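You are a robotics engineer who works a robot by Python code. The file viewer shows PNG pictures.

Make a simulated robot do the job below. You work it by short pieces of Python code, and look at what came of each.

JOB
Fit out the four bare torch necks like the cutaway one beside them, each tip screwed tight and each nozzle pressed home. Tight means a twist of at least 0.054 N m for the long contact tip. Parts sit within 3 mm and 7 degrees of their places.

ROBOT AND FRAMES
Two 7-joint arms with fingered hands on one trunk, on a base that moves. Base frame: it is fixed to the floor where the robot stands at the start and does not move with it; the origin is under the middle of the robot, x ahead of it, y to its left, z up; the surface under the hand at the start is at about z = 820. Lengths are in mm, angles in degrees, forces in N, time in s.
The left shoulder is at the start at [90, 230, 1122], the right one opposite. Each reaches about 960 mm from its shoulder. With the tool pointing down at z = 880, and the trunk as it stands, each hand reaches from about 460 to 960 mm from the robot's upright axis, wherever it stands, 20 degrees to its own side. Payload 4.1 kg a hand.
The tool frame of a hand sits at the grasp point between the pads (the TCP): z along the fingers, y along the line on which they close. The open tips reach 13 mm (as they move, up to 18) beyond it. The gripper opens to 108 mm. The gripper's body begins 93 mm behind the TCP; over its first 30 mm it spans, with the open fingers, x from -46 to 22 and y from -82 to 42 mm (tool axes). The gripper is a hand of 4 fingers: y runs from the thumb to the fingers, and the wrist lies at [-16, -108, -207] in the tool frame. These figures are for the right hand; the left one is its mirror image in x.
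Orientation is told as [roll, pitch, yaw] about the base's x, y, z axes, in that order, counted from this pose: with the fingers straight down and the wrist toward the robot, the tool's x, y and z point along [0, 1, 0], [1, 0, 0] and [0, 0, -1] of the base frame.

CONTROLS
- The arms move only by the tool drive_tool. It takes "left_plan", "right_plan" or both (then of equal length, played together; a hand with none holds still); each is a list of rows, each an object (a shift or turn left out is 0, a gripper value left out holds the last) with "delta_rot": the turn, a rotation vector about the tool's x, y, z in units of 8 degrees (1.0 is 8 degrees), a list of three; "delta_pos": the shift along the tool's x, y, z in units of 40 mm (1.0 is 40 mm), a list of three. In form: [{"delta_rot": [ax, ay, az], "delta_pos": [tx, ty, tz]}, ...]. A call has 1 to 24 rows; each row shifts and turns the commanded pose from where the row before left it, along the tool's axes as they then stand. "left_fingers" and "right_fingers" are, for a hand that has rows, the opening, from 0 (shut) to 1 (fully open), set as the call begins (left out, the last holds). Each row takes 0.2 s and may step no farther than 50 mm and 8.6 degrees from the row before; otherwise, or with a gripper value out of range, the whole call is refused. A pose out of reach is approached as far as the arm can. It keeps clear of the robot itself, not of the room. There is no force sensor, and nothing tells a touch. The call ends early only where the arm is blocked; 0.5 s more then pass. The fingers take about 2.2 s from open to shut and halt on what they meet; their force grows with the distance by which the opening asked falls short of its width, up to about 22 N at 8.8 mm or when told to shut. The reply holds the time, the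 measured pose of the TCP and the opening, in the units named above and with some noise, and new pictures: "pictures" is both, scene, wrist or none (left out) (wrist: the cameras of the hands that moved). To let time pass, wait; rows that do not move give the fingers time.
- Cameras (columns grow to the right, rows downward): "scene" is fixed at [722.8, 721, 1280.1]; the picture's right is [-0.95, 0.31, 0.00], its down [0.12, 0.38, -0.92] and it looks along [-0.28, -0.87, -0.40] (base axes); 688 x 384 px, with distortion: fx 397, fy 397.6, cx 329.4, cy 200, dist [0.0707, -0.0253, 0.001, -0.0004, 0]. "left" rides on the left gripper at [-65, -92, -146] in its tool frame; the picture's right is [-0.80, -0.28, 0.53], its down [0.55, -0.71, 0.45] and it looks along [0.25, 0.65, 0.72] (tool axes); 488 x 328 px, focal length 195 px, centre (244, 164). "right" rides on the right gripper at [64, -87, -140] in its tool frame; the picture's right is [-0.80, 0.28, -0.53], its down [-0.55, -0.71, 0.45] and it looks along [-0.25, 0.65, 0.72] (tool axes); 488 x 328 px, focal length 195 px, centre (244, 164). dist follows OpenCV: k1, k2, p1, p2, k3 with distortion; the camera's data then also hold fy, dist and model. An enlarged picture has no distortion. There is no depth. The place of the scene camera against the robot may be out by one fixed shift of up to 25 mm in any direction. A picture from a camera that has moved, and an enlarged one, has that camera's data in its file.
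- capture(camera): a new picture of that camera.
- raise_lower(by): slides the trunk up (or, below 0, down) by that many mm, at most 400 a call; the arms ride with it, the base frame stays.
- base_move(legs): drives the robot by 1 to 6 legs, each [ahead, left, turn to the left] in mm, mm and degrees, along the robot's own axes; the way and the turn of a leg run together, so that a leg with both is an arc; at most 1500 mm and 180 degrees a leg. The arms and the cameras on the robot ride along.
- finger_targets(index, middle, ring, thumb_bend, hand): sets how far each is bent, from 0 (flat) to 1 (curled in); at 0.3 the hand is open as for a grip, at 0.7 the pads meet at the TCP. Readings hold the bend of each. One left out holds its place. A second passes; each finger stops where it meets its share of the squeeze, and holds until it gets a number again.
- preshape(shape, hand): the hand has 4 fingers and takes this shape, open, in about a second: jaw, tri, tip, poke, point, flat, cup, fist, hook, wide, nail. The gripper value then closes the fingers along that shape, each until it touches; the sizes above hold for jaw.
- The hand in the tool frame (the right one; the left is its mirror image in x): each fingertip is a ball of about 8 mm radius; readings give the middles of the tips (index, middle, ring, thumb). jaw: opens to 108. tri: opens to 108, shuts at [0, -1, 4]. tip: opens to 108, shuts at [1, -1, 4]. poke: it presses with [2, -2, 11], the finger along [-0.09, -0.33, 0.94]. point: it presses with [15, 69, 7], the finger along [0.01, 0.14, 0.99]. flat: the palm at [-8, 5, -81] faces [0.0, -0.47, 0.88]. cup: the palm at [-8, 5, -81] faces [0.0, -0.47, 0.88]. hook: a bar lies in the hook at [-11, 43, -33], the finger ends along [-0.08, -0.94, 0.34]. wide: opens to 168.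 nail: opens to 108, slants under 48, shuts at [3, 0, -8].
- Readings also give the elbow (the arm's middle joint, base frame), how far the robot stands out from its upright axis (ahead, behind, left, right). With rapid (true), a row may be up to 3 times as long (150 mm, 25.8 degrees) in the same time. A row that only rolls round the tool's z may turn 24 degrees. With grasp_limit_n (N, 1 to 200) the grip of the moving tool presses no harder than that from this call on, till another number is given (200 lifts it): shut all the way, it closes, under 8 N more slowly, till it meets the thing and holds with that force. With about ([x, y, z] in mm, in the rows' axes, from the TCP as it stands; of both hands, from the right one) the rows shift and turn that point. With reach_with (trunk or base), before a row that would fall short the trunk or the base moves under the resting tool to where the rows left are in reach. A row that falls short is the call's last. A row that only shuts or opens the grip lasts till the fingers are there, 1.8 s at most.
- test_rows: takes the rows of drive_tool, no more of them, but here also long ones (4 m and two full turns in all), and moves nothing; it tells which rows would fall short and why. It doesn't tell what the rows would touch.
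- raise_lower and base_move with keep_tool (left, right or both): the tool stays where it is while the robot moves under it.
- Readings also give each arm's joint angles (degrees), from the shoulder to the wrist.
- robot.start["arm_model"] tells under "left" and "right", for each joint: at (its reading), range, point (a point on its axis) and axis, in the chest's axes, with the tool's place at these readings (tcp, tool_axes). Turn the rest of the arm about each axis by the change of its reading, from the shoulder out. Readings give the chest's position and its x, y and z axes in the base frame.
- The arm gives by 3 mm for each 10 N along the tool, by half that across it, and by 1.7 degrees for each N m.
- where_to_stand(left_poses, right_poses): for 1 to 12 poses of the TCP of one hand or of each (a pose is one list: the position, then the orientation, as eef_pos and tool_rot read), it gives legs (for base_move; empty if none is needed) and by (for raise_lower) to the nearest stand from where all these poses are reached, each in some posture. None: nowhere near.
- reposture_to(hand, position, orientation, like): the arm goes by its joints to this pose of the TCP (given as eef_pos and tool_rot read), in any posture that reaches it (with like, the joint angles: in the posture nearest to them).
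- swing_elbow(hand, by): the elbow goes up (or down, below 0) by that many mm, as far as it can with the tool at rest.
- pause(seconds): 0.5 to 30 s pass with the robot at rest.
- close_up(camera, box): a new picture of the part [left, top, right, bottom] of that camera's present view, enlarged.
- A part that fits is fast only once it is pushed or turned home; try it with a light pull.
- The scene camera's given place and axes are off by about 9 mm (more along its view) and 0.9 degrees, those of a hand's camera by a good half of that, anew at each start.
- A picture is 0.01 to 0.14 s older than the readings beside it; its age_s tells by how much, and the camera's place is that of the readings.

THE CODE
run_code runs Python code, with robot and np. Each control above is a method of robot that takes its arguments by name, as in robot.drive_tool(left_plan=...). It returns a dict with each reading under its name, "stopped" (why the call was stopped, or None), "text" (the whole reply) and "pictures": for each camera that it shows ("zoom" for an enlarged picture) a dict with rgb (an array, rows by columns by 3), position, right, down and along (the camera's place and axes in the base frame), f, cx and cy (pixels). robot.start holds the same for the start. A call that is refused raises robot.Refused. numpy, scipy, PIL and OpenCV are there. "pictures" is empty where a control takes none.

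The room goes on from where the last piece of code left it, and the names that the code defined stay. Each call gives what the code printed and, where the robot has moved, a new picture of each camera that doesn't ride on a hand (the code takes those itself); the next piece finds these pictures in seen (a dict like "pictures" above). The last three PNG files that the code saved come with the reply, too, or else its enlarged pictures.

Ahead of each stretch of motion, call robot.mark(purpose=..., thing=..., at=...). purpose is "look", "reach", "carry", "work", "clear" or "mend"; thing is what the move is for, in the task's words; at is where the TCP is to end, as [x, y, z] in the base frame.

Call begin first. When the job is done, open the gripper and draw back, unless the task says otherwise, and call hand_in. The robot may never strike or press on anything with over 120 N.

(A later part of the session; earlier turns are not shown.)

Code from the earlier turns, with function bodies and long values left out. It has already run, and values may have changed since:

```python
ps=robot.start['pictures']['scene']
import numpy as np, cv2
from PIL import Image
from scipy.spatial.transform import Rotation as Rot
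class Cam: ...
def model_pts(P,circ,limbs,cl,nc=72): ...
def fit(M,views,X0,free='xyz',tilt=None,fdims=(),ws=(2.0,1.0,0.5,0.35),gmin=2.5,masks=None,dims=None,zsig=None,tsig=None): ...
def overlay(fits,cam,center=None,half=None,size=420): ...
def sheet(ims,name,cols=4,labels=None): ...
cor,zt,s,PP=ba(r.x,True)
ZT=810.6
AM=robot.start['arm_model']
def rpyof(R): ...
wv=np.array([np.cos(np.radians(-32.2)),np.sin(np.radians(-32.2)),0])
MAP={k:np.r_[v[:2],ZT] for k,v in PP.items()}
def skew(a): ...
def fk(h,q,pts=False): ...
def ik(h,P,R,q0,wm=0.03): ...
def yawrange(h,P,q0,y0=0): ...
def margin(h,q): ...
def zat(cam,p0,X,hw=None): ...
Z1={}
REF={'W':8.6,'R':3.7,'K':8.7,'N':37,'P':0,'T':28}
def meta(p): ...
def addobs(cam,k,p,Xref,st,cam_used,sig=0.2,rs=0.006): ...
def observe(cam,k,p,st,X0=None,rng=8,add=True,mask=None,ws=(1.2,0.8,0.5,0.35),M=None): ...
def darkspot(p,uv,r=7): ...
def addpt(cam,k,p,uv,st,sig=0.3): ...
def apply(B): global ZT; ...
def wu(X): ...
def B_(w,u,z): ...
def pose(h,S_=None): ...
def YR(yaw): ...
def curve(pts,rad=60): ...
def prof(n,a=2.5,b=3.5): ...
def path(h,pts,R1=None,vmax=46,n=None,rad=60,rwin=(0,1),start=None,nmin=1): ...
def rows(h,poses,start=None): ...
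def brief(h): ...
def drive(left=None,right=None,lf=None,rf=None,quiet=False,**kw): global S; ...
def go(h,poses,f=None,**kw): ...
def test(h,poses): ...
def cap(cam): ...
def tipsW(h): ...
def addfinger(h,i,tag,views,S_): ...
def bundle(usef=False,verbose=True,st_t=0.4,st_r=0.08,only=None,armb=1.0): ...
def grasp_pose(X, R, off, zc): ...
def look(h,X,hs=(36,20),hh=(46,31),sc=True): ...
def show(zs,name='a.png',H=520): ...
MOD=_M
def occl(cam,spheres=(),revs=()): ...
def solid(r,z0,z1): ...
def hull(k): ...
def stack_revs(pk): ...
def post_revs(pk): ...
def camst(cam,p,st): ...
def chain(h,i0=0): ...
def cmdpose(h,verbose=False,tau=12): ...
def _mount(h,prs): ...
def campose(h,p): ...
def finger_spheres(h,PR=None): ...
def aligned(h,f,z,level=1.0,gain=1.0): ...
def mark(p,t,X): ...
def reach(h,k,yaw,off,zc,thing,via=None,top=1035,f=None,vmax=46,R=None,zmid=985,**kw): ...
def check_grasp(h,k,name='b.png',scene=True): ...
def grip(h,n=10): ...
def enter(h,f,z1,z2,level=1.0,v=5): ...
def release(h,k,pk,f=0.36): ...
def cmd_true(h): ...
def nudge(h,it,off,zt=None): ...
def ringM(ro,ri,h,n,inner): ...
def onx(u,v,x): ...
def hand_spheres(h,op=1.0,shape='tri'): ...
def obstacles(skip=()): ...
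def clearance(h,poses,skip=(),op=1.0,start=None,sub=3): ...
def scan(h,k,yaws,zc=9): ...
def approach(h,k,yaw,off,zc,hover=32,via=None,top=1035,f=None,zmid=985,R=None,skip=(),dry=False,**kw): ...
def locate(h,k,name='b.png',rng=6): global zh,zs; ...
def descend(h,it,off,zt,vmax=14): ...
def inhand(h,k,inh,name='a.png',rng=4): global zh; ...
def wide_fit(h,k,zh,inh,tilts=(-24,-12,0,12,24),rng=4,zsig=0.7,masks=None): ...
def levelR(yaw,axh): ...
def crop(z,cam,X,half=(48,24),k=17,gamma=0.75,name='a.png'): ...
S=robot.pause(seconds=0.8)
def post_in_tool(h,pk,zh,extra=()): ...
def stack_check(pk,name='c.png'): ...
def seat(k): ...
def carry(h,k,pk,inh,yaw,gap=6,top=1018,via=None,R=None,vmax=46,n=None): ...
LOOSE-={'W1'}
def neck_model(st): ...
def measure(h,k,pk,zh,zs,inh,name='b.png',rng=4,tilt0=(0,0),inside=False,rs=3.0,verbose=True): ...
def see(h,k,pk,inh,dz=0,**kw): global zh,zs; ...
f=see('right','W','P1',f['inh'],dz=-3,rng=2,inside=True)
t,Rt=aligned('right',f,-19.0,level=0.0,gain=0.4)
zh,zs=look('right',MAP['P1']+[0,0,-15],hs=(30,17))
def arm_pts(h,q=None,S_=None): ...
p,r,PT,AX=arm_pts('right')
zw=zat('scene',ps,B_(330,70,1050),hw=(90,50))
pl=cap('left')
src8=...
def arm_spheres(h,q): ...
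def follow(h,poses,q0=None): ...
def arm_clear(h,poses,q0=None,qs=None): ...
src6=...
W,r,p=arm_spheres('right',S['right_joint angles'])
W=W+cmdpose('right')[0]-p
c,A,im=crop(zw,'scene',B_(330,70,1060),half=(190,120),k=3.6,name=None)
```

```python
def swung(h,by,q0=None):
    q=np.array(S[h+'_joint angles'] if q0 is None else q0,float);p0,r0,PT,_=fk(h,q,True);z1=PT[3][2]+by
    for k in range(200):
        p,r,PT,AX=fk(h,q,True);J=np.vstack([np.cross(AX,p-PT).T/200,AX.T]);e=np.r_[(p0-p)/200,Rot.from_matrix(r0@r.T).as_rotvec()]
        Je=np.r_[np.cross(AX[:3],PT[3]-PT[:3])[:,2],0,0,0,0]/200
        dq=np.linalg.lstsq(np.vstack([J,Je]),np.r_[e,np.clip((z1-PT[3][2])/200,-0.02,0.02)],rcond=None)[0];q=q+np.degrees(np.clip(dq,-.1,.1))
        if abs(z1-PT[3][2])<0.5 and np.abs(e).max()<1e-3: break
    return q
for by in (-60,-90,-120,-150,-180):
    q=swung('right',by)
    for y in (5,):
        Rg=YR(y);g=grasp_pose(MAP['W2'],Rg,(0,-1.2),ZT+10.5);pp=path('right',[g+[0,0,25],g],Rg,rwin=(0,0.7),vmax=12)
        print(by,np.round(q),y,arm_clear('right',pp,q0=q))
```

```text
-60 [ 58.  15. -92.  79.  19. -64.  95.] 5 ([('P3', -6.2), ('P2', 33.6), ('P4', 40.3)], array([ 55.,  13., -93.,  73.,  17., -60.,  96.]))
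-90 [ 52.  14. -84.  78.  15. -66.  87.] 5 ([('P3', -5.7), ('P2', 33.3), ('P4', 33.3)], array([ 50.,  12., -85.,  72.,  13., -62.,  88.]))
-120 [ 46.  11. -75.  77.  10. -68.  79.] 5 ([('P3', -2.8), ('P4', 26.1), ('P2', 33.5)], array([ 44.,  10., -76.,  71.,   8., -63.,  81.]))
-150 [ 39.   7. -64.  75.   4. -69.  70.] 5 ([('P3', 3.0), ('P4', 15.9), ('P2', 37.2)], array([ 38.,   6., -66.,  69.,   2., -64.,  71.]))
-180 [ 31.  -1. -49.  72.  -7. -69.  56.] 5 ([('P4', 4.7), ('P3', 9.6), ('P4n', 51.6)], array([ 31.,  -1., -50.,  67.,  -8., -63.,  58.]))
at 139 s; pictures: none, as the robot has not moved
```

```python
for by in (0,-120):
    q=swung('right',by)
    for y in (-45,-30,-22,45,55,65,75,90):
        Rg=YR(y);g=grasp_pose(MAP['W2'],Rg,(0,-1.2),ZT+10.5);pp=path('right',[g+[0,0,28],g+[0,0,25]],Rg)+[(g+[0,0,d],Rg) for d in (12,0)]
        print(by,y,arm_clear('right',pp,q0=q),clearance('right',pp,skip=('W2',))[:2])
```

```text
0 -45 ([('P4', 0.3), ('P3', 20.2), ('P4n', 52.8)], array([ 62.,  -1., -98.,  56.,  40., -83., 133.])) [('P4n', (14.7, 41)), ('P3n', (26.2, 37))]
0 -30 ([('P4', 2.3), ('P3', 20.0), ('P4n', 51.4)], array([  63.,    4., -102.,   65.,   35.,  -77.,  127.])) [('P4n', (13.6, 41)), ('P3n', (26.2, 37))]
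0 -22 ([('P4', 8.7), ('P3', 18.1), ('P2', 56.2)], array([  64.,    6., -103.,   68.,   32.,  -72.,  123.])) [('P4n', (14.6, 41)), ('P3n', (26.1, 37))]
0 45 ([('P2', 8.0), ('P3', 19.9), ('P2n', 46.7)], array([  69.,   18., -116.,   71.,   19.,  -20.,   86.])) [('P3', (10.2, 57)), ('P3n', (15.9, 41))]
0 55 ([('P2', 15.5), ('P3', 19.9), ('P2n', 54.3)], array([  71.,   18., -119.,   68.,   19.,  -10.,   81.])) [('P3', (6.6, 57)), ('P3n', (20.1, 41))]
0 65 ([('P3', 19.9), ('P2', 23.1), ('P1', 66.1)], array([  73.,   17., -124.,   64.,   20.,    0.,   76.])) [('P3', (15.4, 57)), ('P3n', (21.7, 37))]
0 75 ([('P3', 20.0), ('P2', 23.1), ('P2n', 71.1)], array([  74.,   14., -128.,   59.,   20.,   11.,   72.])) [('P3n', (21.8, 37)), ('P3', (24.7, 57))]
0 90 ([('P3', 20.0), ('P2', 23.6), ('P2n', 71.4)], array([  75.,   10., -135.,   48.,   19.,   29.,   67.])) [('P3n', (21.9, 37)), ('P3', (25.1, 57))]
-120 -45 ([('P4', 3.3), ('P3', 24.2), ('P4n', 47.3)], array([ 46.,  -8., -66.,  48.,   5., -88., 114.])) [('P4n', (14.7, 41)), ('P3n', (26.2, 37))]
-120 -30 ([('P4', -6.6), ('P3', 24.2), ('P4n', 41.0)], array([ 44.,  -2., -70.,  58.,   4., -82., 104.])) [('P4n', (13.6, 41)), ('P3n', (26.2, 37))]
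-120 -22 ([('P4', -5.8), ('P3', 19.2), ('P4n', 40.5)], array([ 44.,   1., -71.,  62.,   4., -79.,  99.])) [('P4n', (14.6, 41)), ('P3n', (26.1, 37))]
-120 45 ([('P3', 10.0), ('P2', 22.1), ('P4', 45.3)], array([ 52.,  19., -86.,  74.,  30., -35.,  45.])) [('P3', (10.2, 57)), ('P3n', (15.9, 41))]
-120 55 ([('P3', 18.5), ('P2', 24.5), ('P4', 45.6)], array([ 57.,  20., -91.,  73.,  42., -28.,  34.])) [('P3', (6.6, 57)), ('P3n', (20.1, 41))]
-120 65 ([('P3', 18.9), ('P2', 37.6), ('P4', 45.7)], array([ 63.,  20., -99.,  72.,  59., -20.,  19.])) [('P3', (15.4, 57)), ('P3n', (21.7, 37))]
-120 75 ([('P3', 18.9), ('P2', 41.8), ('P4', 45.5)], array([  70.,   17., -105.,   68.,   91.,  -16.,  -13.])) [('P3n', (21.8, 37)), ('P3', (24.7, 57))]
-120 90 ([('P3', 19.1), ('P2', 42.1), ('P4', 45.8)], array([ 65.,  14., -88.,  58., 108., -35., -52.])) [('P3n', (21.9, 37)), ('P3', (25.1, 57))]
at 139 s; pictures: none, as the robot has not moved
```

```python
Rg=YR(75);g=grasp_pose(MAP['W2'],Rg,(0,-1.2),ZT+10.5);mark('reach','white diffuser',g)
pp=path('right',[g+[0,0,38],g+[0,0,30]],Rg);print(test('right',pp))
go('right',pp)
it=locate('right','W2')
print(arm_clear('right',[(g+[0,0,d],Rg) for d in (20,10,0)]))
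```

```text
every row is in reach
right fingertips at the last pose, as now bent (base frame): [[453.0, -125.0, 862.0], [466.0, -139.0, 862.0], [455.0, -174.0, 926.0], [426.0, -167.0, 863.0]]
right t=141.5 wu=[455.08 109.43 865.1 ] rot=[-0.2, -0.2, 74.9] width=31.9 tips=[[9.6, 23.9, 3.7], [-8.2, 24.5, 3.6], [-27.2, -7.8, -59.7], [-1.7, -24.0, 2.7]] q=[79, 17, -128, 67, 22, 8, 71]  err [ 0.99 -0.29 -0.73]
part in tool [-1.07 -2.57 44.89] on plane [-1.06 -2.59 44.85] rms 0.06 [163] vs map [ 0.84  0.23 -0.04]
([('P2', 54.3), ('P2n', 77.2), ('P1', 77.6)], array([  75.,   15., -128.,   61.,   23.,   11.,   70.]))
at 141 s; pictures: scene, b.png
```

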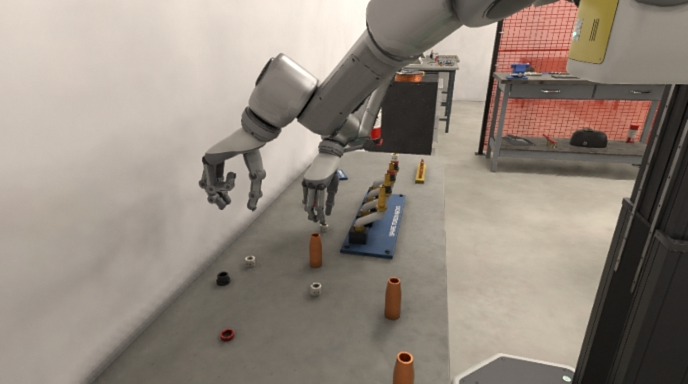

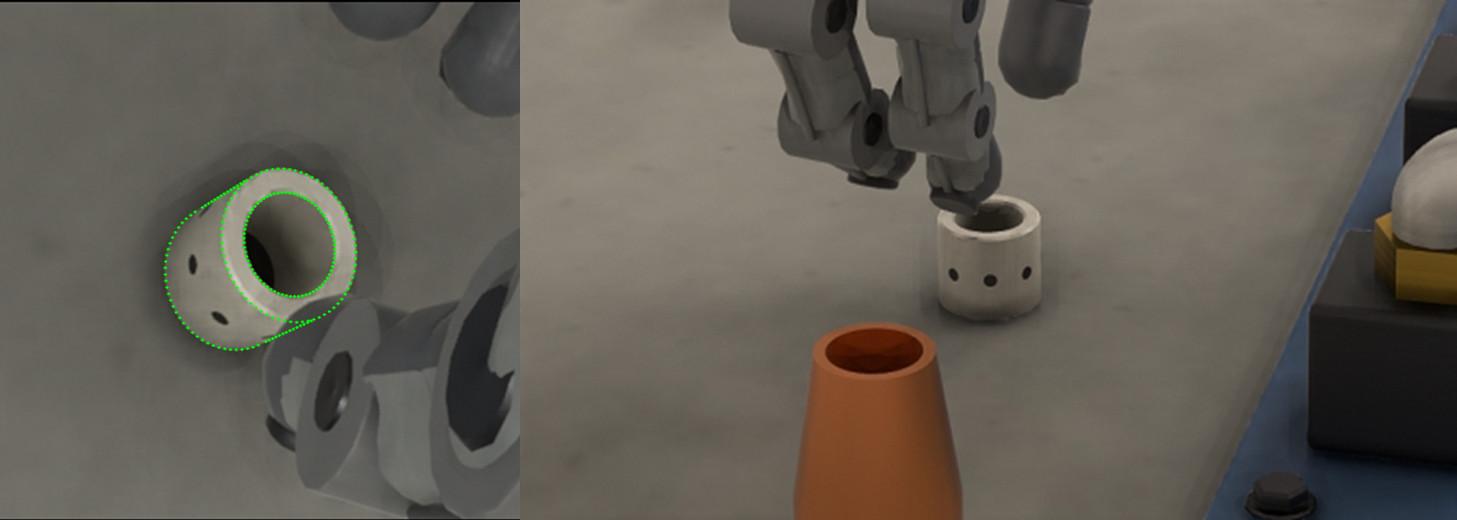

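```python
_clear=clearance
def clearance(h,poses,skip=(),op=1.0,start=None,sub=3):
    a=_clear(h,poses,skip,op,start,sub)
    if start is not None:
        b,q=arm_clear(h,poses);a=sorted(a+[('arm:'+k,(v,0)) for k,v in b],key=lambda x:x[1][0])[:5]
    return a
descend('right',it,(-0.3,-1.0),14.2,vmax=12)
grip('right',6)
zh,zs=look('right',MAP['W2']+[0,0,10],hs=(36,20));show([zh,zs],'c.png')
f1,inh,axh=wide_fit('right','W',zh,[0,-1.5,14.2],rng=3,zsig=1.0,tilts=(0,))
LOOSE-={'W2'}
if abs(inh[2]-14.2)<2.5 and S['right_grip_width']>8:
    carry('right','W','P2',inh,10,gap=5)
    f=see('right','W','P2',inh)
```

```text
right t=142.8 wu=[455.62 107.64 835.7 ] rot=[-0.1, -0.1, 74.9] width=31.9 tips=[[9.6, 23.9, 3.7], [-8.2, 24.5, 3.6], [-27.2, -7.8, -59.7], [-1.7, -24.0, 2.7]] q=[75, 15, -128, 61, 23, 10, 70]  err [ 1.04 -0.28  0.62]
right t=144.1 wu=[455.84 107.67 835.9 ] rot=[-0.2, -0.1, 74.9] width=13.1 tips=[[8.9, 14.9, 4.6], [-9.1, 12.7, 4.2], [-26.5, -7.9, -61.5], [0.1, -15.5, 3.4]] q=[75, 15, -128, 61, 23, 10, 70]  err [ 1.11 -0.21  0.7 ]
in hand [ 0.4  -0.74 14.15] lean in tool x,y [1.29 1.22] tilt [-2.01 -0.17] rms 0.08 [148] [207]
clear [('P2', (7.4, 34)), ('P3', (33.8, 57)), ('P3n', (34.0, 41)), ('P4n', (46.1, 3)), ('arm:P2', (58.8, 0))] every row is in reach 14
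right t=147.4 wu=[305.76 -27.26 990.9 ] rot=[0.1, 0.3, 10.1] width=11.2 tips=[[9.9, 13.1, 3.6], [-8.8, 12.4, 3.9], [-27.0, -3.8, -70.5], [0.0, -15.5, 3.0]] q=[81, 42, -121, 131, 14, -72, 125]  err [-0.88 -1.99 -0.07]
 part-post (w,u,z) [-1.2   0.41  5.49] lean [2.25 0.43] hand [1.94 0.4 ] scene [2.54 0.74] rms 0.08 0.13 [118] [126] 
 in hand [ 1.15 -0.58 14.38] gap 0.15 single [-1.11  0.4   5.39] neck [ 0.14 -0.24 -1.44] 0.13 [233]
at 147 s; pictures: scene, c.png, b.png
```

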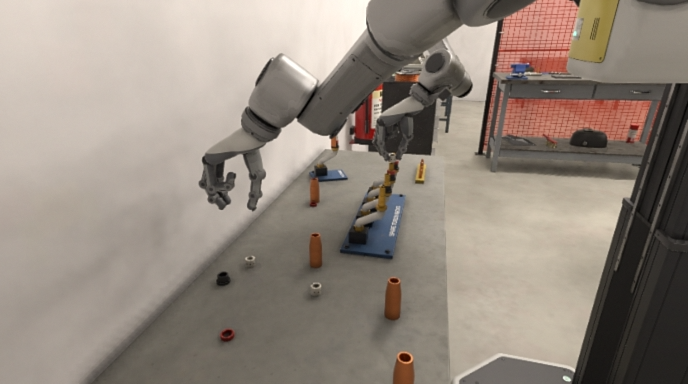

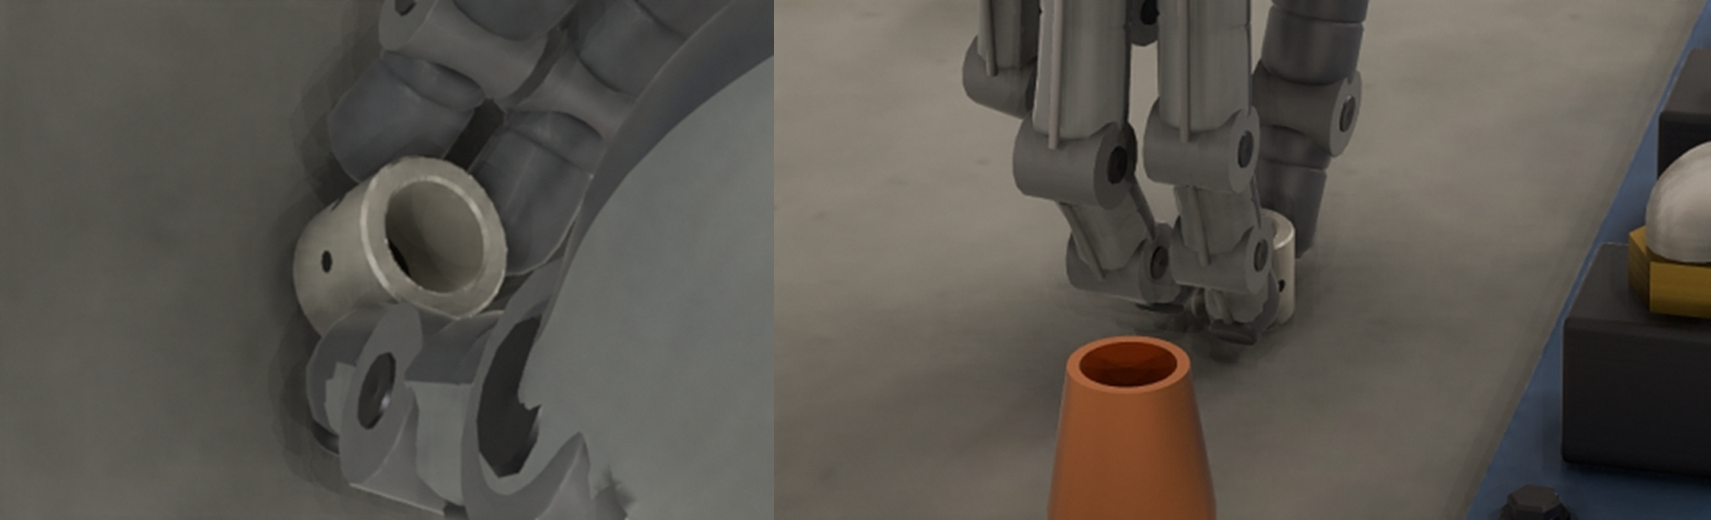

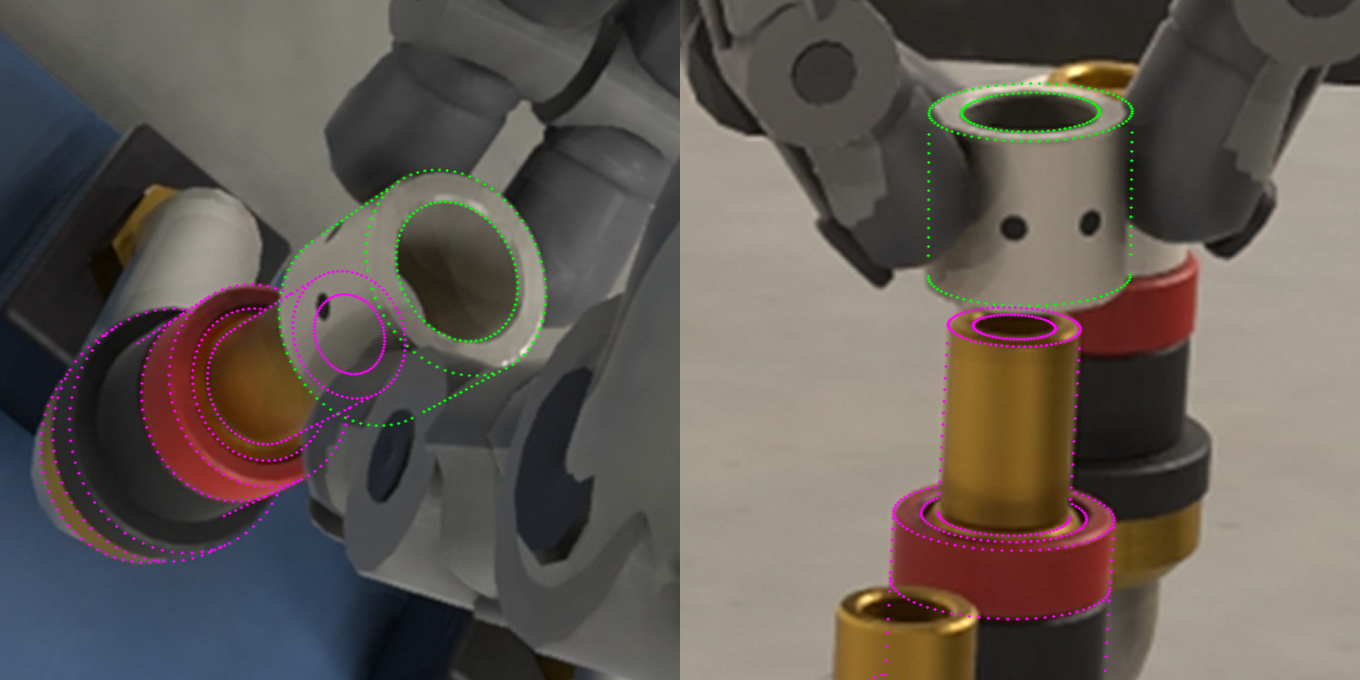

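```python
t,Rt=aligned('right',f,1.8,level=0.9,gain=0.75)
go('right',path('right',[t],Rt,n=3))
f=see('right','W','P2',f['inh'],rng=2)
```

```text
right t=148.5 wu=[306.41 -26.61 988.5 ] rot=[0.2, -2.0, 10.0] width=11.8 tips=[[9.9, 13.1, 3.6], [-8.8, 12.4, 3.9], [-27.0, -3.8, -70.5], [0.0, -15.5, 3.0]] q=[80, 41, -122, 131, 11, -74, 126]  err [-0.61 -0.8   1.22]
 part-post (w,u,z) [-0.2   1.32  1.85] lean [0.04 0.1 ] hand [-0.17  0.08] scene [0.27 0.03] rms 0.07 0.14 [127] [126] 
 in hand [ 1.16 -0.64 14.31] gap 0.43 single [-0.44  1.36  1.8 ] neck [ 0.38 -1.52 -0.58] 0.11 [221]
at 149 s; pictures: scene, b.png
```

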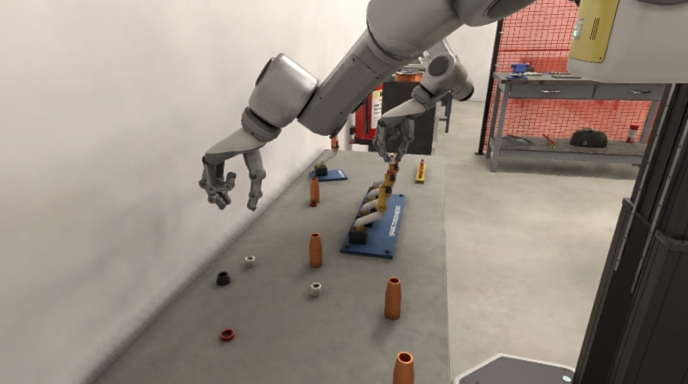

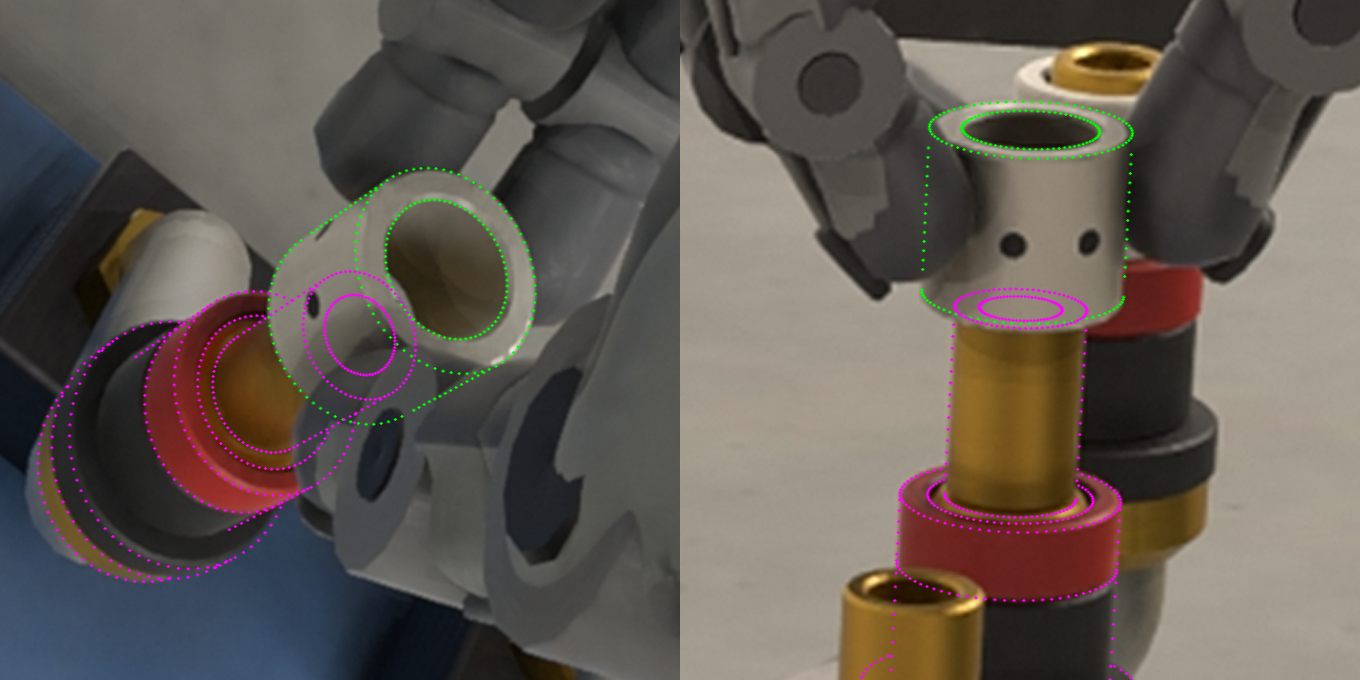

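```python
t,Rt=aligned('right',f,0.6,level=0.0,gain=0.75)
go('right',path('right',[t],Rt,n=1))
f=see('right','W','P2',f['inh'],rng=2)
if np.hypot(*f['off'][:2])<0.65:
    t,Rt=aligned('right',f,-5,level=0.0,gain=0.3)
    go('right',path('right',[t],Rt,vmax=3))
    f=see('right','W','P2',f['inh'],dz=-3,rng=2,inside=True)
```

```text
right t=149.2 wu=[306.9  -27.02 986.5 ] rot=[0.2, -2.0, 10.1] width=10.6 tips=[[9.9, 13.1, 3.6], [-8.8, 12.4, 3.9], [-27.0, -3.8, -70.5], [0.0, -15.5, 3.0]] q=[80, 42, -122, 131, 10, -74, 126]  err [-0.23 -0.11  0.38]
 part-post (w,u,z) [-0.48  0.1   0.45] lean [-0.15 -2.7 ] hand [ 0.73 -2.61] scene [-0.94 -3.67] rms 0.1 0.12 [99] [102] 
 in hand [ 1.14 -0.12 15.52] gap 0.06 single [-0.5   0.08  0.39] neck [ 0.28 -0.75 -0.67] 0.11 [231]
right t=151.1 wu=[305.92 -26.21 980.7 ] rot=[0.1, -1.9, 10.0] width=10.8 tips=[[9.9, 13.1, 3.6], [-8.8, 12.4, 3.9], [-27.0, -3.8, -70.5], [0.0, -15.5, 3.0]] q=[79, 41, -122, 130, 10, -74, 126]  err [-1.33  0.75 -0.03]
 part-post (w,u,z) [ 0.09  0.37 -4.71] lean [-0.5  1.2] hand [-0.29  1.23] scene [-0.73  1.38] rms 0.08 0.15 [122] [128] 
 in hand [ 0.77 -0.82 14.61] gap 0.32 single [-0.11  0.4  -4.72] neck [ 0.29  0.52 -0.18] 0.1 [212]
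at 151 s; pictures: scene, b.png
```

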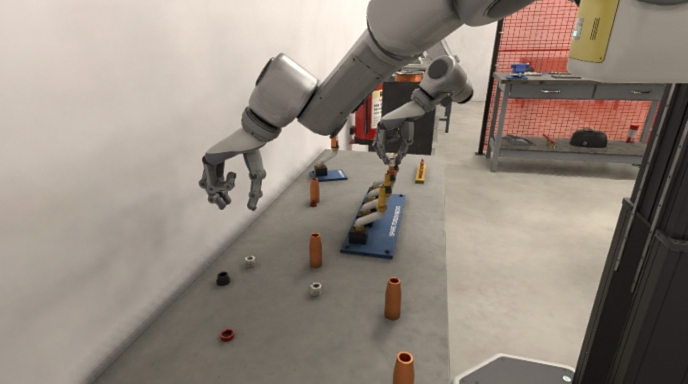

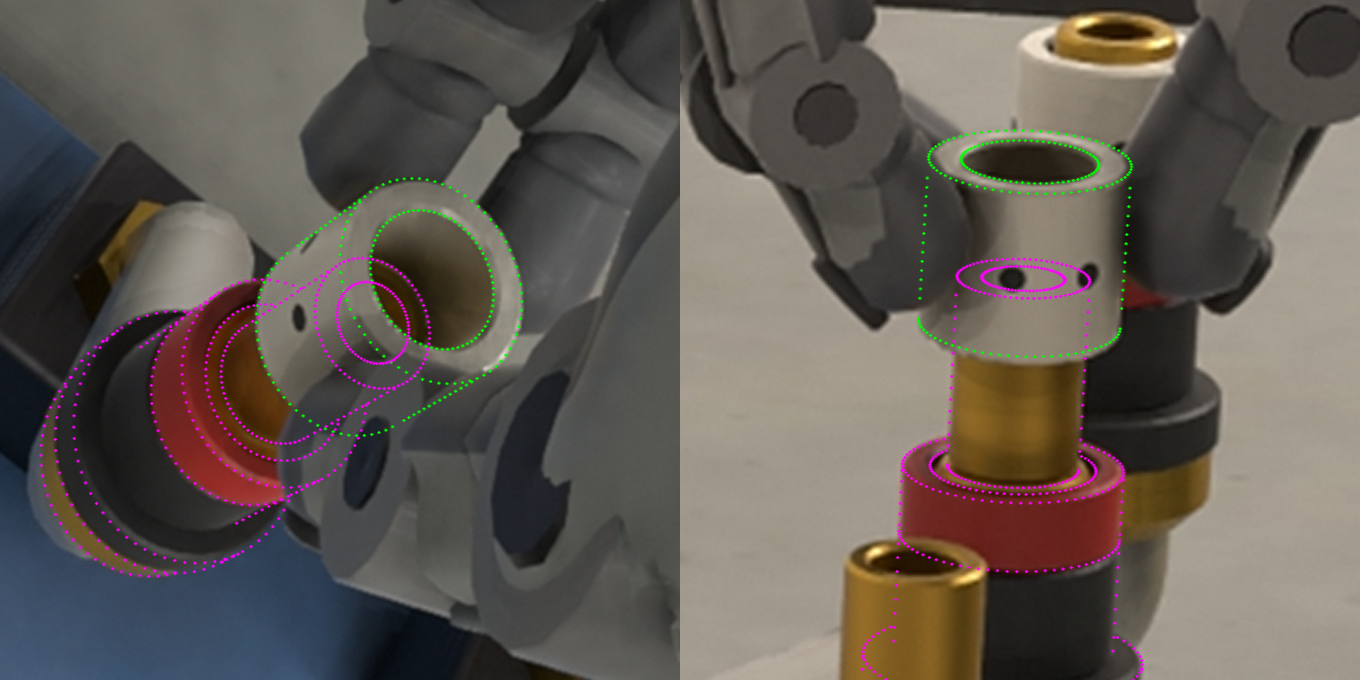

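```python
t,Rt=aligned('right',f,-19.0,level=0.0,gain=0.3)
go('right',path('right',[t],Rt,vmax=5))
release('right','W','P2',f=0.24)
zh,zs=look('right',MAP['P2']+[0,0,-15],hs=(30,17));show([zh,zs],'a.png')
print([l for l in S['text'].split('\n') if 'allow' in l])
zT=zat('scene',ps,MAP['T1']+[0,0,-14],hw=(24,14))
c,A,im=crop(zT,'scene',MAP['T1']+[0,0,-14],half=(24,24),k=16,name=None)
ims=[im]
for k,zk in (('T1','T1'),('T3','T3')):
    ims.append(crop(Z1['right',zk],'right',MAP[k]+[0,0,-14],half=(16,24),k=16,name=None)[2])
Image.fromarray(np.hstack(ims)).save('b.png')
for k in ('T1','T2','T3','T4'): print(k,wu(MAP[k]))
```

```text
right t=152.6 wu=[307.15 -26.86 967.8 ] rot=[0.1, -2.0, 10.1] width=11.0 tips=[[9.9, 13.1, 3.6], [-8.8, 12.4, 3.9], [-27.0, -3.8, -70.5], [0.0, -15.5, 3.0]] q=[78, 40, -123, 128, 9, -73, 127]  err [0.01 0.18 1.36]
right t=154.1 wu=[306.63 -25.65 966.3 ] rot=[0.1, -2.0, 10.1] width=24.7 tips=[[10.0, 20.6, 3.5], [-9.0, 20.8, 3.8], [-27.0, -7.4, -60.5], [-0.4, -21.1, 3.4]] q=[78, 40, -123, 128, 9, -73, 127]  err [-0.52  1.38 -0.22]
["right joints allow a turn about the tool's z of: [70.0, -360.0]"]
T1 [ 237.75 -324.84  861.21]
T2 [ 238.04 -368.89  861.36]
T3 [ 238.34 -412.92  861.32]
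T4 [ 238.62 -457.05  861.16]
at 154 s; pictures: scene, a.png, b.png
```

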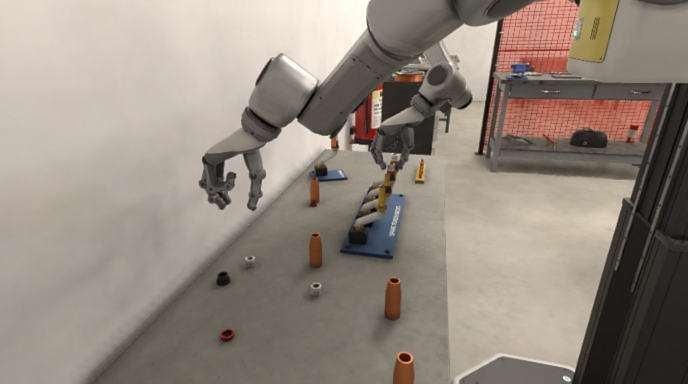

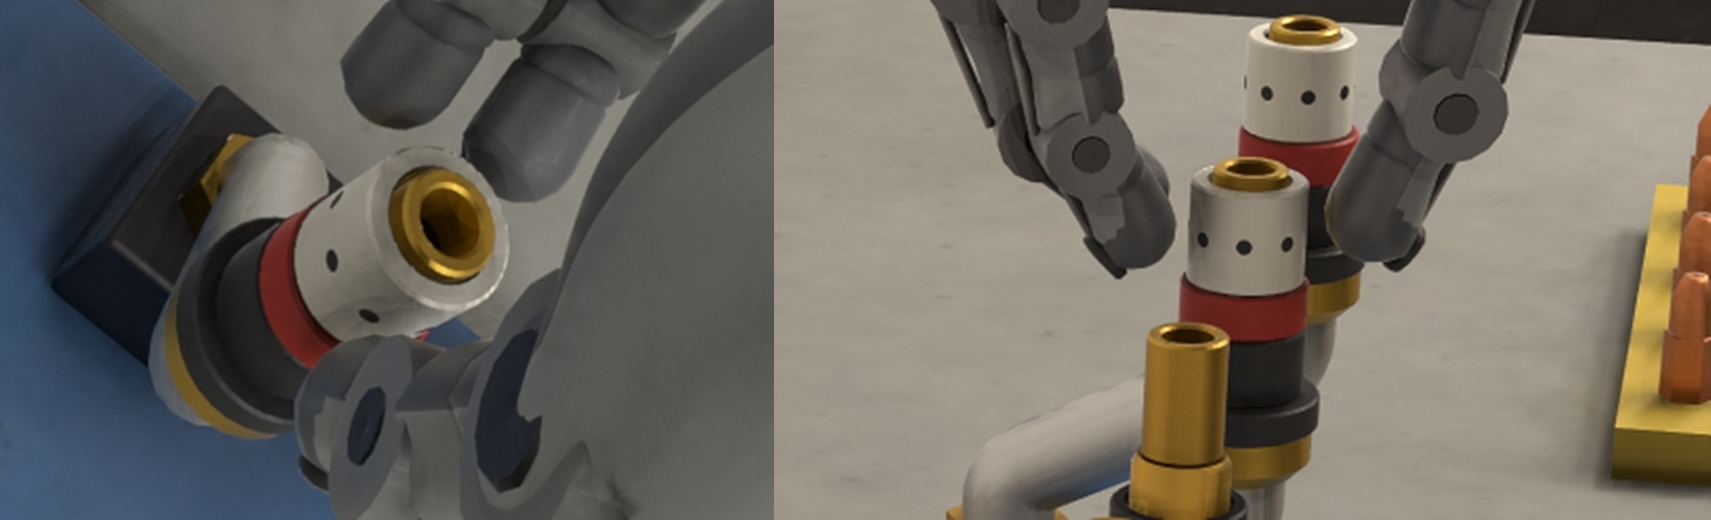

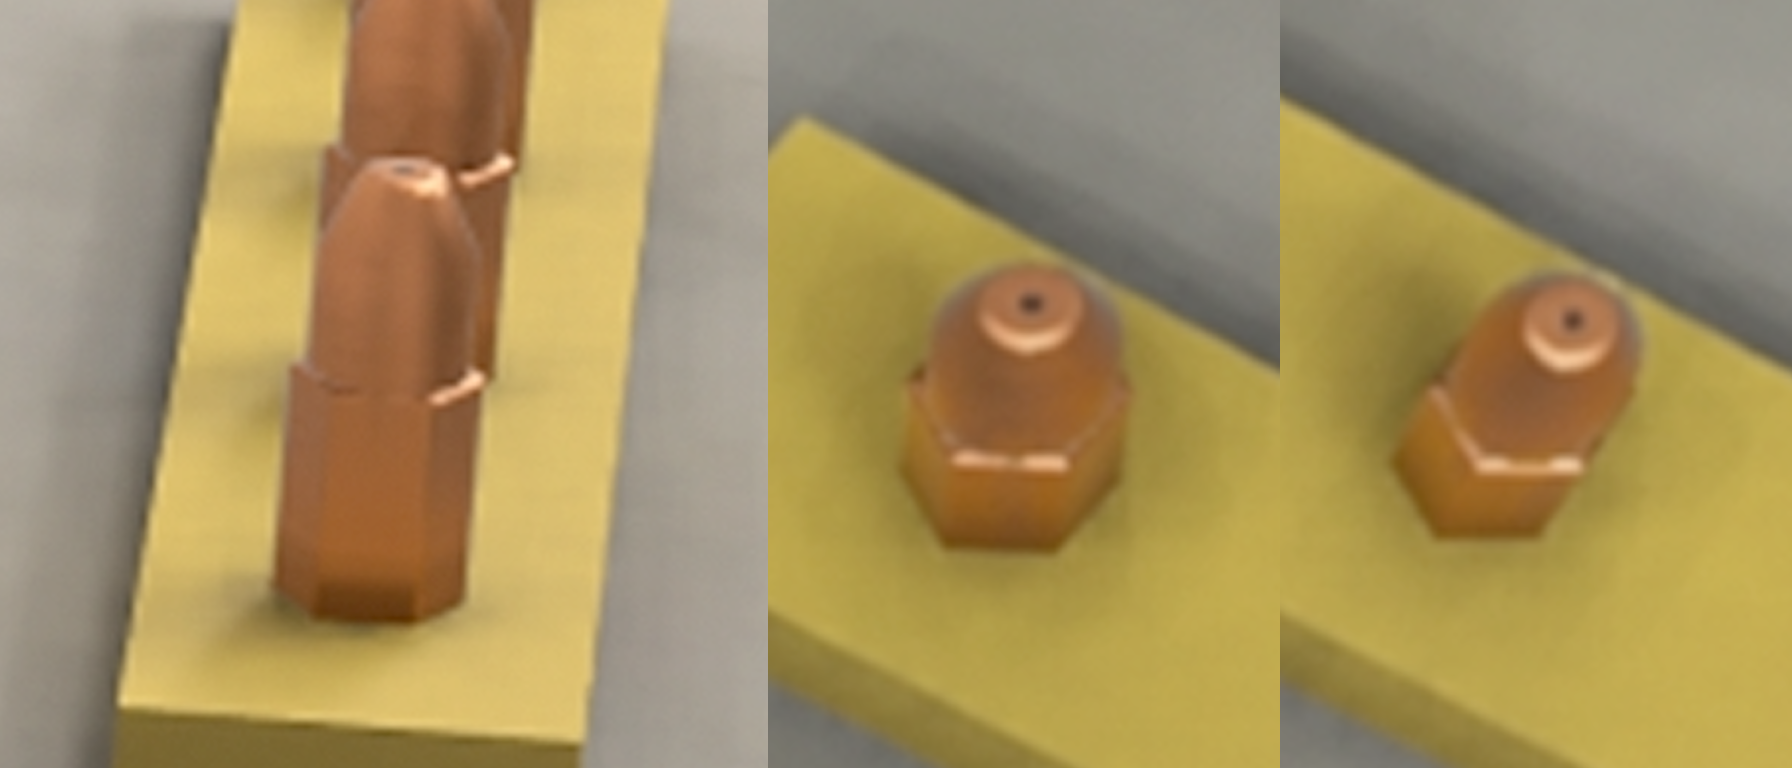

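```python
src9=r'''
def edges(M,cam,X,R=None,dims=None):
    R=np.eye(3) if R is None else R
    d=dims if dims is not None else M['dims'];P=M['prof'](d)
    cl=R.T@(cam.o-X)
    pts,tan,ids=model_pts(P,M['circ'],M['limbs'],cl,nc=M.get('nc',72))
    if 'extra' in M:
        a,b,c=M['extra'](d,cl);pts=np.vstack([pts,a]);tan=np.vstack([tan,b]);ids=np.r_[ids,c]
    return P,cl,pts@R.T+X,tan@R.T,ids,pts
def hexedges(d,cl):
    an=np.radians(d['yaw']-32.2+60*np.arange(6));N=np.c_[np.cos(an),np.sin(an),0*an];rc=d['af']/np.cos(np.pi/6)
    V=np.c_[np.cos(an+np.pi/6),np.sin(an+np.pi/6),0*an];fr=N@cl>d['af'];P=[];T=[];I=[]
    for i in range(6):
        j=(i+1)%6;sil=fr[i]!=fr[j]
        for z in np.linspace(1,d['hh']-1,12): P.append(V[i]*(rc-0.08)+[0,0,z]);T.append([0,0,1.]);I.append(200 if (fr[i] or fr[j]) else -1)
        a,b=V[i-1]*rc,V[i]*rc
        for z in (0.1,d['hh']):
            for t in np.linspace(0.15,0.85,6): P.append(a*(1-t)+b*t+[0,0,z]);T.append((b-a)/np.linalg.norm(b-a));I.append(201 if (fr[i] and (z<1 or abs(t-.5)>.2)) else -1)
    return np.array(P),np.array(T),np.array(I)
'''
exec(src9)
def tipM(stud):
    return dict(nc=40,dims=dict(af=5.2,hh=14.6,rc=5.0,hc=22.5,rt=2.6,h=28.0,rs=3.9,ls=9.0,yaw=30.),extra=hexedges,
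      prof=lambda d:[(0,-d['ls']),(d['rs']-0.3,-d['ls']),(d['rs'],-d['ls']+0.5),(d['rs'],0),(d['af']-0.1,0),(d['af']-0.1,d['hh']),(d['rc'],d['hh']),(d['rc'],d['hc']),(d['rt'],d['h']),(0.5,d['h']),(0,d['h'])],
      circ=[8]+([1] if stud else []),limbs=[(6,7,10),(7,8,7)]+([(2,3,10)] if stud else []))
MT0=tipM(False)
vs=[Cam(zT,cor['scene']),camst('right',Z1['right','T1'],'right1')]
ff=fit(MT0,vs,MAP['T1']-[0,0,28],free='xyz',fdims=('af','hh','rc','hc','rt','h','yaw'),ws=(0.8,0.6,0.4,0.3),gmin=1.5)
print(wu(ff['X']),ff['X'][2]-ZT,{a:round(float(b),2) for a,b in ff['dims'].items()},ff['rms'])
sheet([overlay([ff],v,size=650,half=22) for v in vs],'a.png')
```

```text
[ 237.62 -324.96  832.98] 11.646129614559186 {'af': 5.19, 'hh': 14.8, 'rc': 5.02, 'hc': 23.2, 'rt': 2.62, 'h': 28.07, 'rs': 3.9, 'ls': 9.0, 'yaw': 29.92} 0.12944321049806654
at 154 s; pictures: a.png
```

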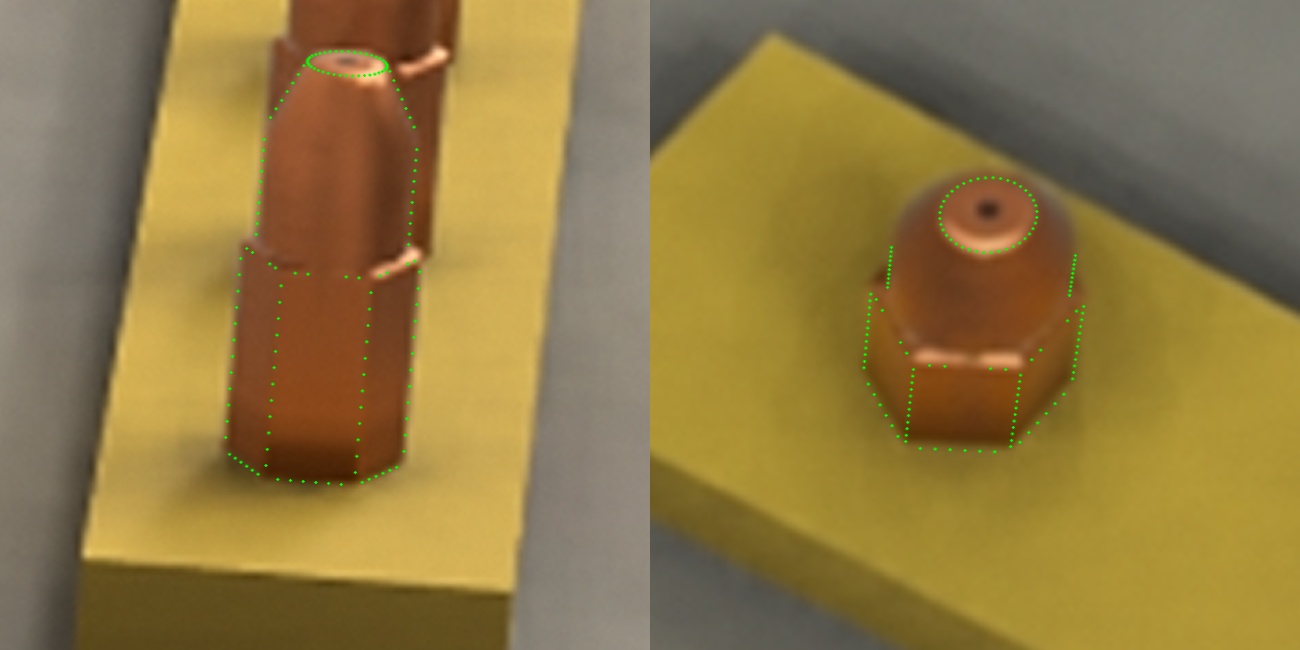

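```python
MT0['dims']=dict(ff['dims'],yaw=30.,hh=14.9);MOD['T']=MT0;REF['T']=28.05
for k in ('T1','T2','T3','T4'): MAP[k]=MAP[k]-[0,0,28.05]
ZH=ZT+11.8
if approach('right','T1',30,(0.0,-1.0),ZH+10.5,hover=36,skip=('P2',),top=1035,zmid=975): it=locate('right','T1')
stack_check('P2')
```

```text
clear [('T2', (21.4, 37)), ('P1', (27.4, 0)), ('P2n', (41.1, 34)), ('T3', (55.8, 41)), ('arm:T4', (147.3, 0))] every row is in reach 13
right t=157.3 wu=[ 241.53 -325.93  883.5 ] rot=[0.0, -0.2, 30.0] width=24.6 tips=[[10.0, 20.6, 3.5], [-9.0, 20.8, 3.8], [-27.0, -7.4, -60.5], [-0.4, -21.1, 3.4]] q=[42, 82, -105, 108, -46, -16, 122]  err [ 2.91 -1.59 -0.13]
part in tool [ 1.17 -1.7  51.99] on plane [ 1.7  -2.41 50.38] rms 0.11 [130] vs map [ 0.88  0.81 -1.61]
P2 K z -45.08 rms 0.16 [59]
P2 R z -27.01 rms 0.13 [63]
P2 W z -18.99 rms 0.18 [142]
at 157 s; pictures: scene, b.png, c.png
```

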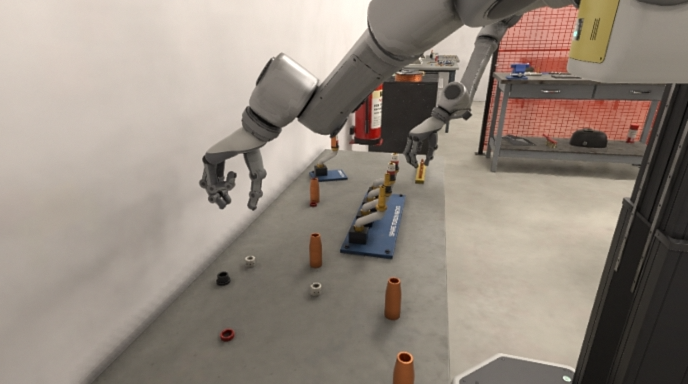

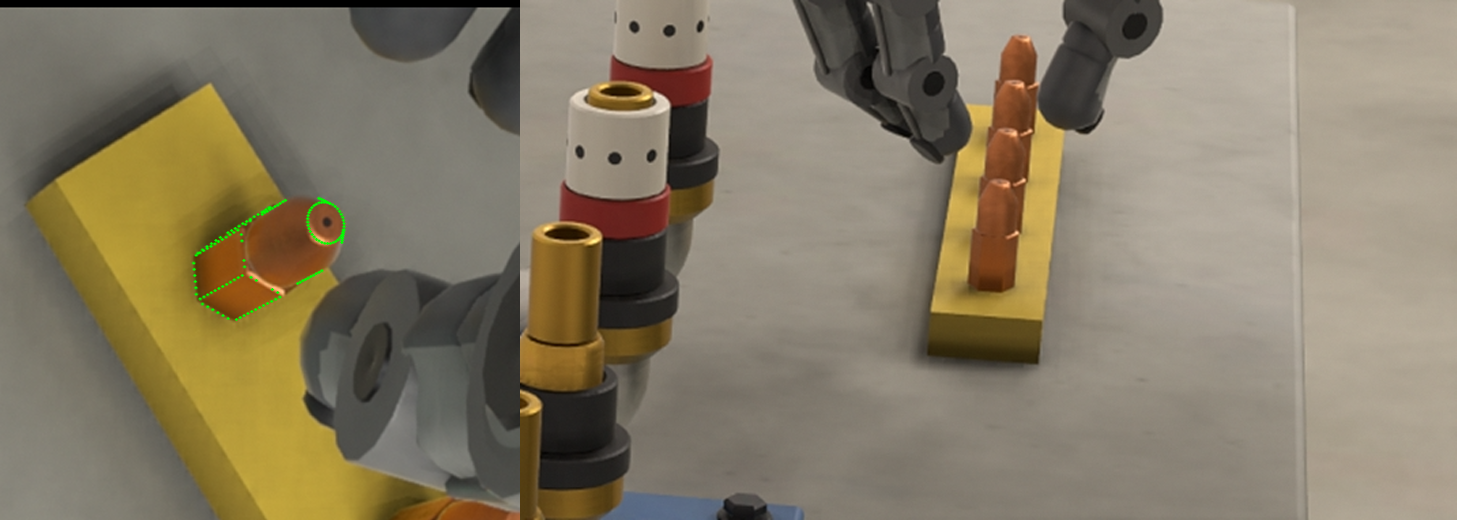

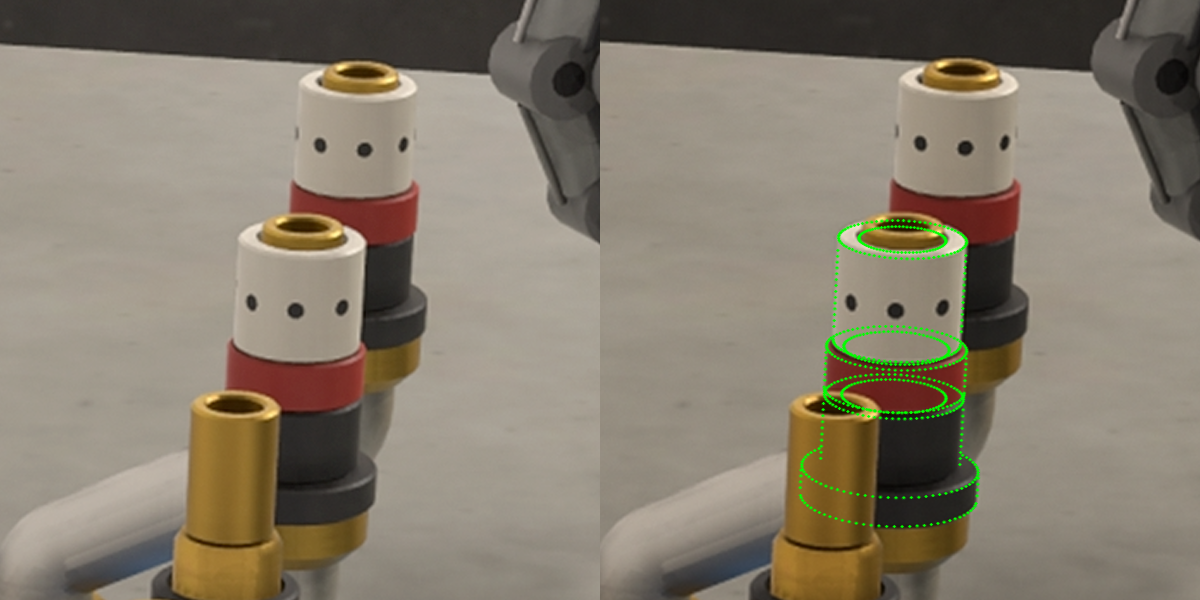

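```python
it=np.array([1.55,-2.2,50.7])
descend('right',it,(0.2,0.0),14.2,vmax=12)
it=locate('right','T1',name='c.png',rng=3)
grip('right',10)
zh,zs=look('right',MAP['T1']+[0,0,14],hs=(30,17));show([zh,zs])
```

```text
right t=158.5 wu=[ 235.94 -324.    846.5 ] rot=[0.0, -0.2, 30.0] width=24.6 tips=[[10.0, 20.6, 3.5], [-9.0, 20.8, 3.8], [-27.0, -7.4, -60.5], [-0.4, -21.1, 3.4]] q=[36, 78, -100, 103, -50, -16, 124]  err [-0.32  0.32 -0.57]
part in tool [-2.32  2.13 14.75] on plane [-1.6   1.16 13.01] rms 0.09 [128] vs map [ 0.53 -0.24 -1.73]
right t=159.8 wu=[ 235.99 -324.45  846.4 ] rot=[0.0, -0.2, 30.0] width=2.8 tips=[[9.7, 6.2, 3.9], [-10.0, 10.9, 4.4], [-27.0, -6.6, -61.6], [1.2, -8.0, 3.4]] q=[36, 78, -100, 103, -51, -15, 124]  err [-0.23 -0.18 -0.55]
at 160 s; pictures: scene, c.png, a.png
```

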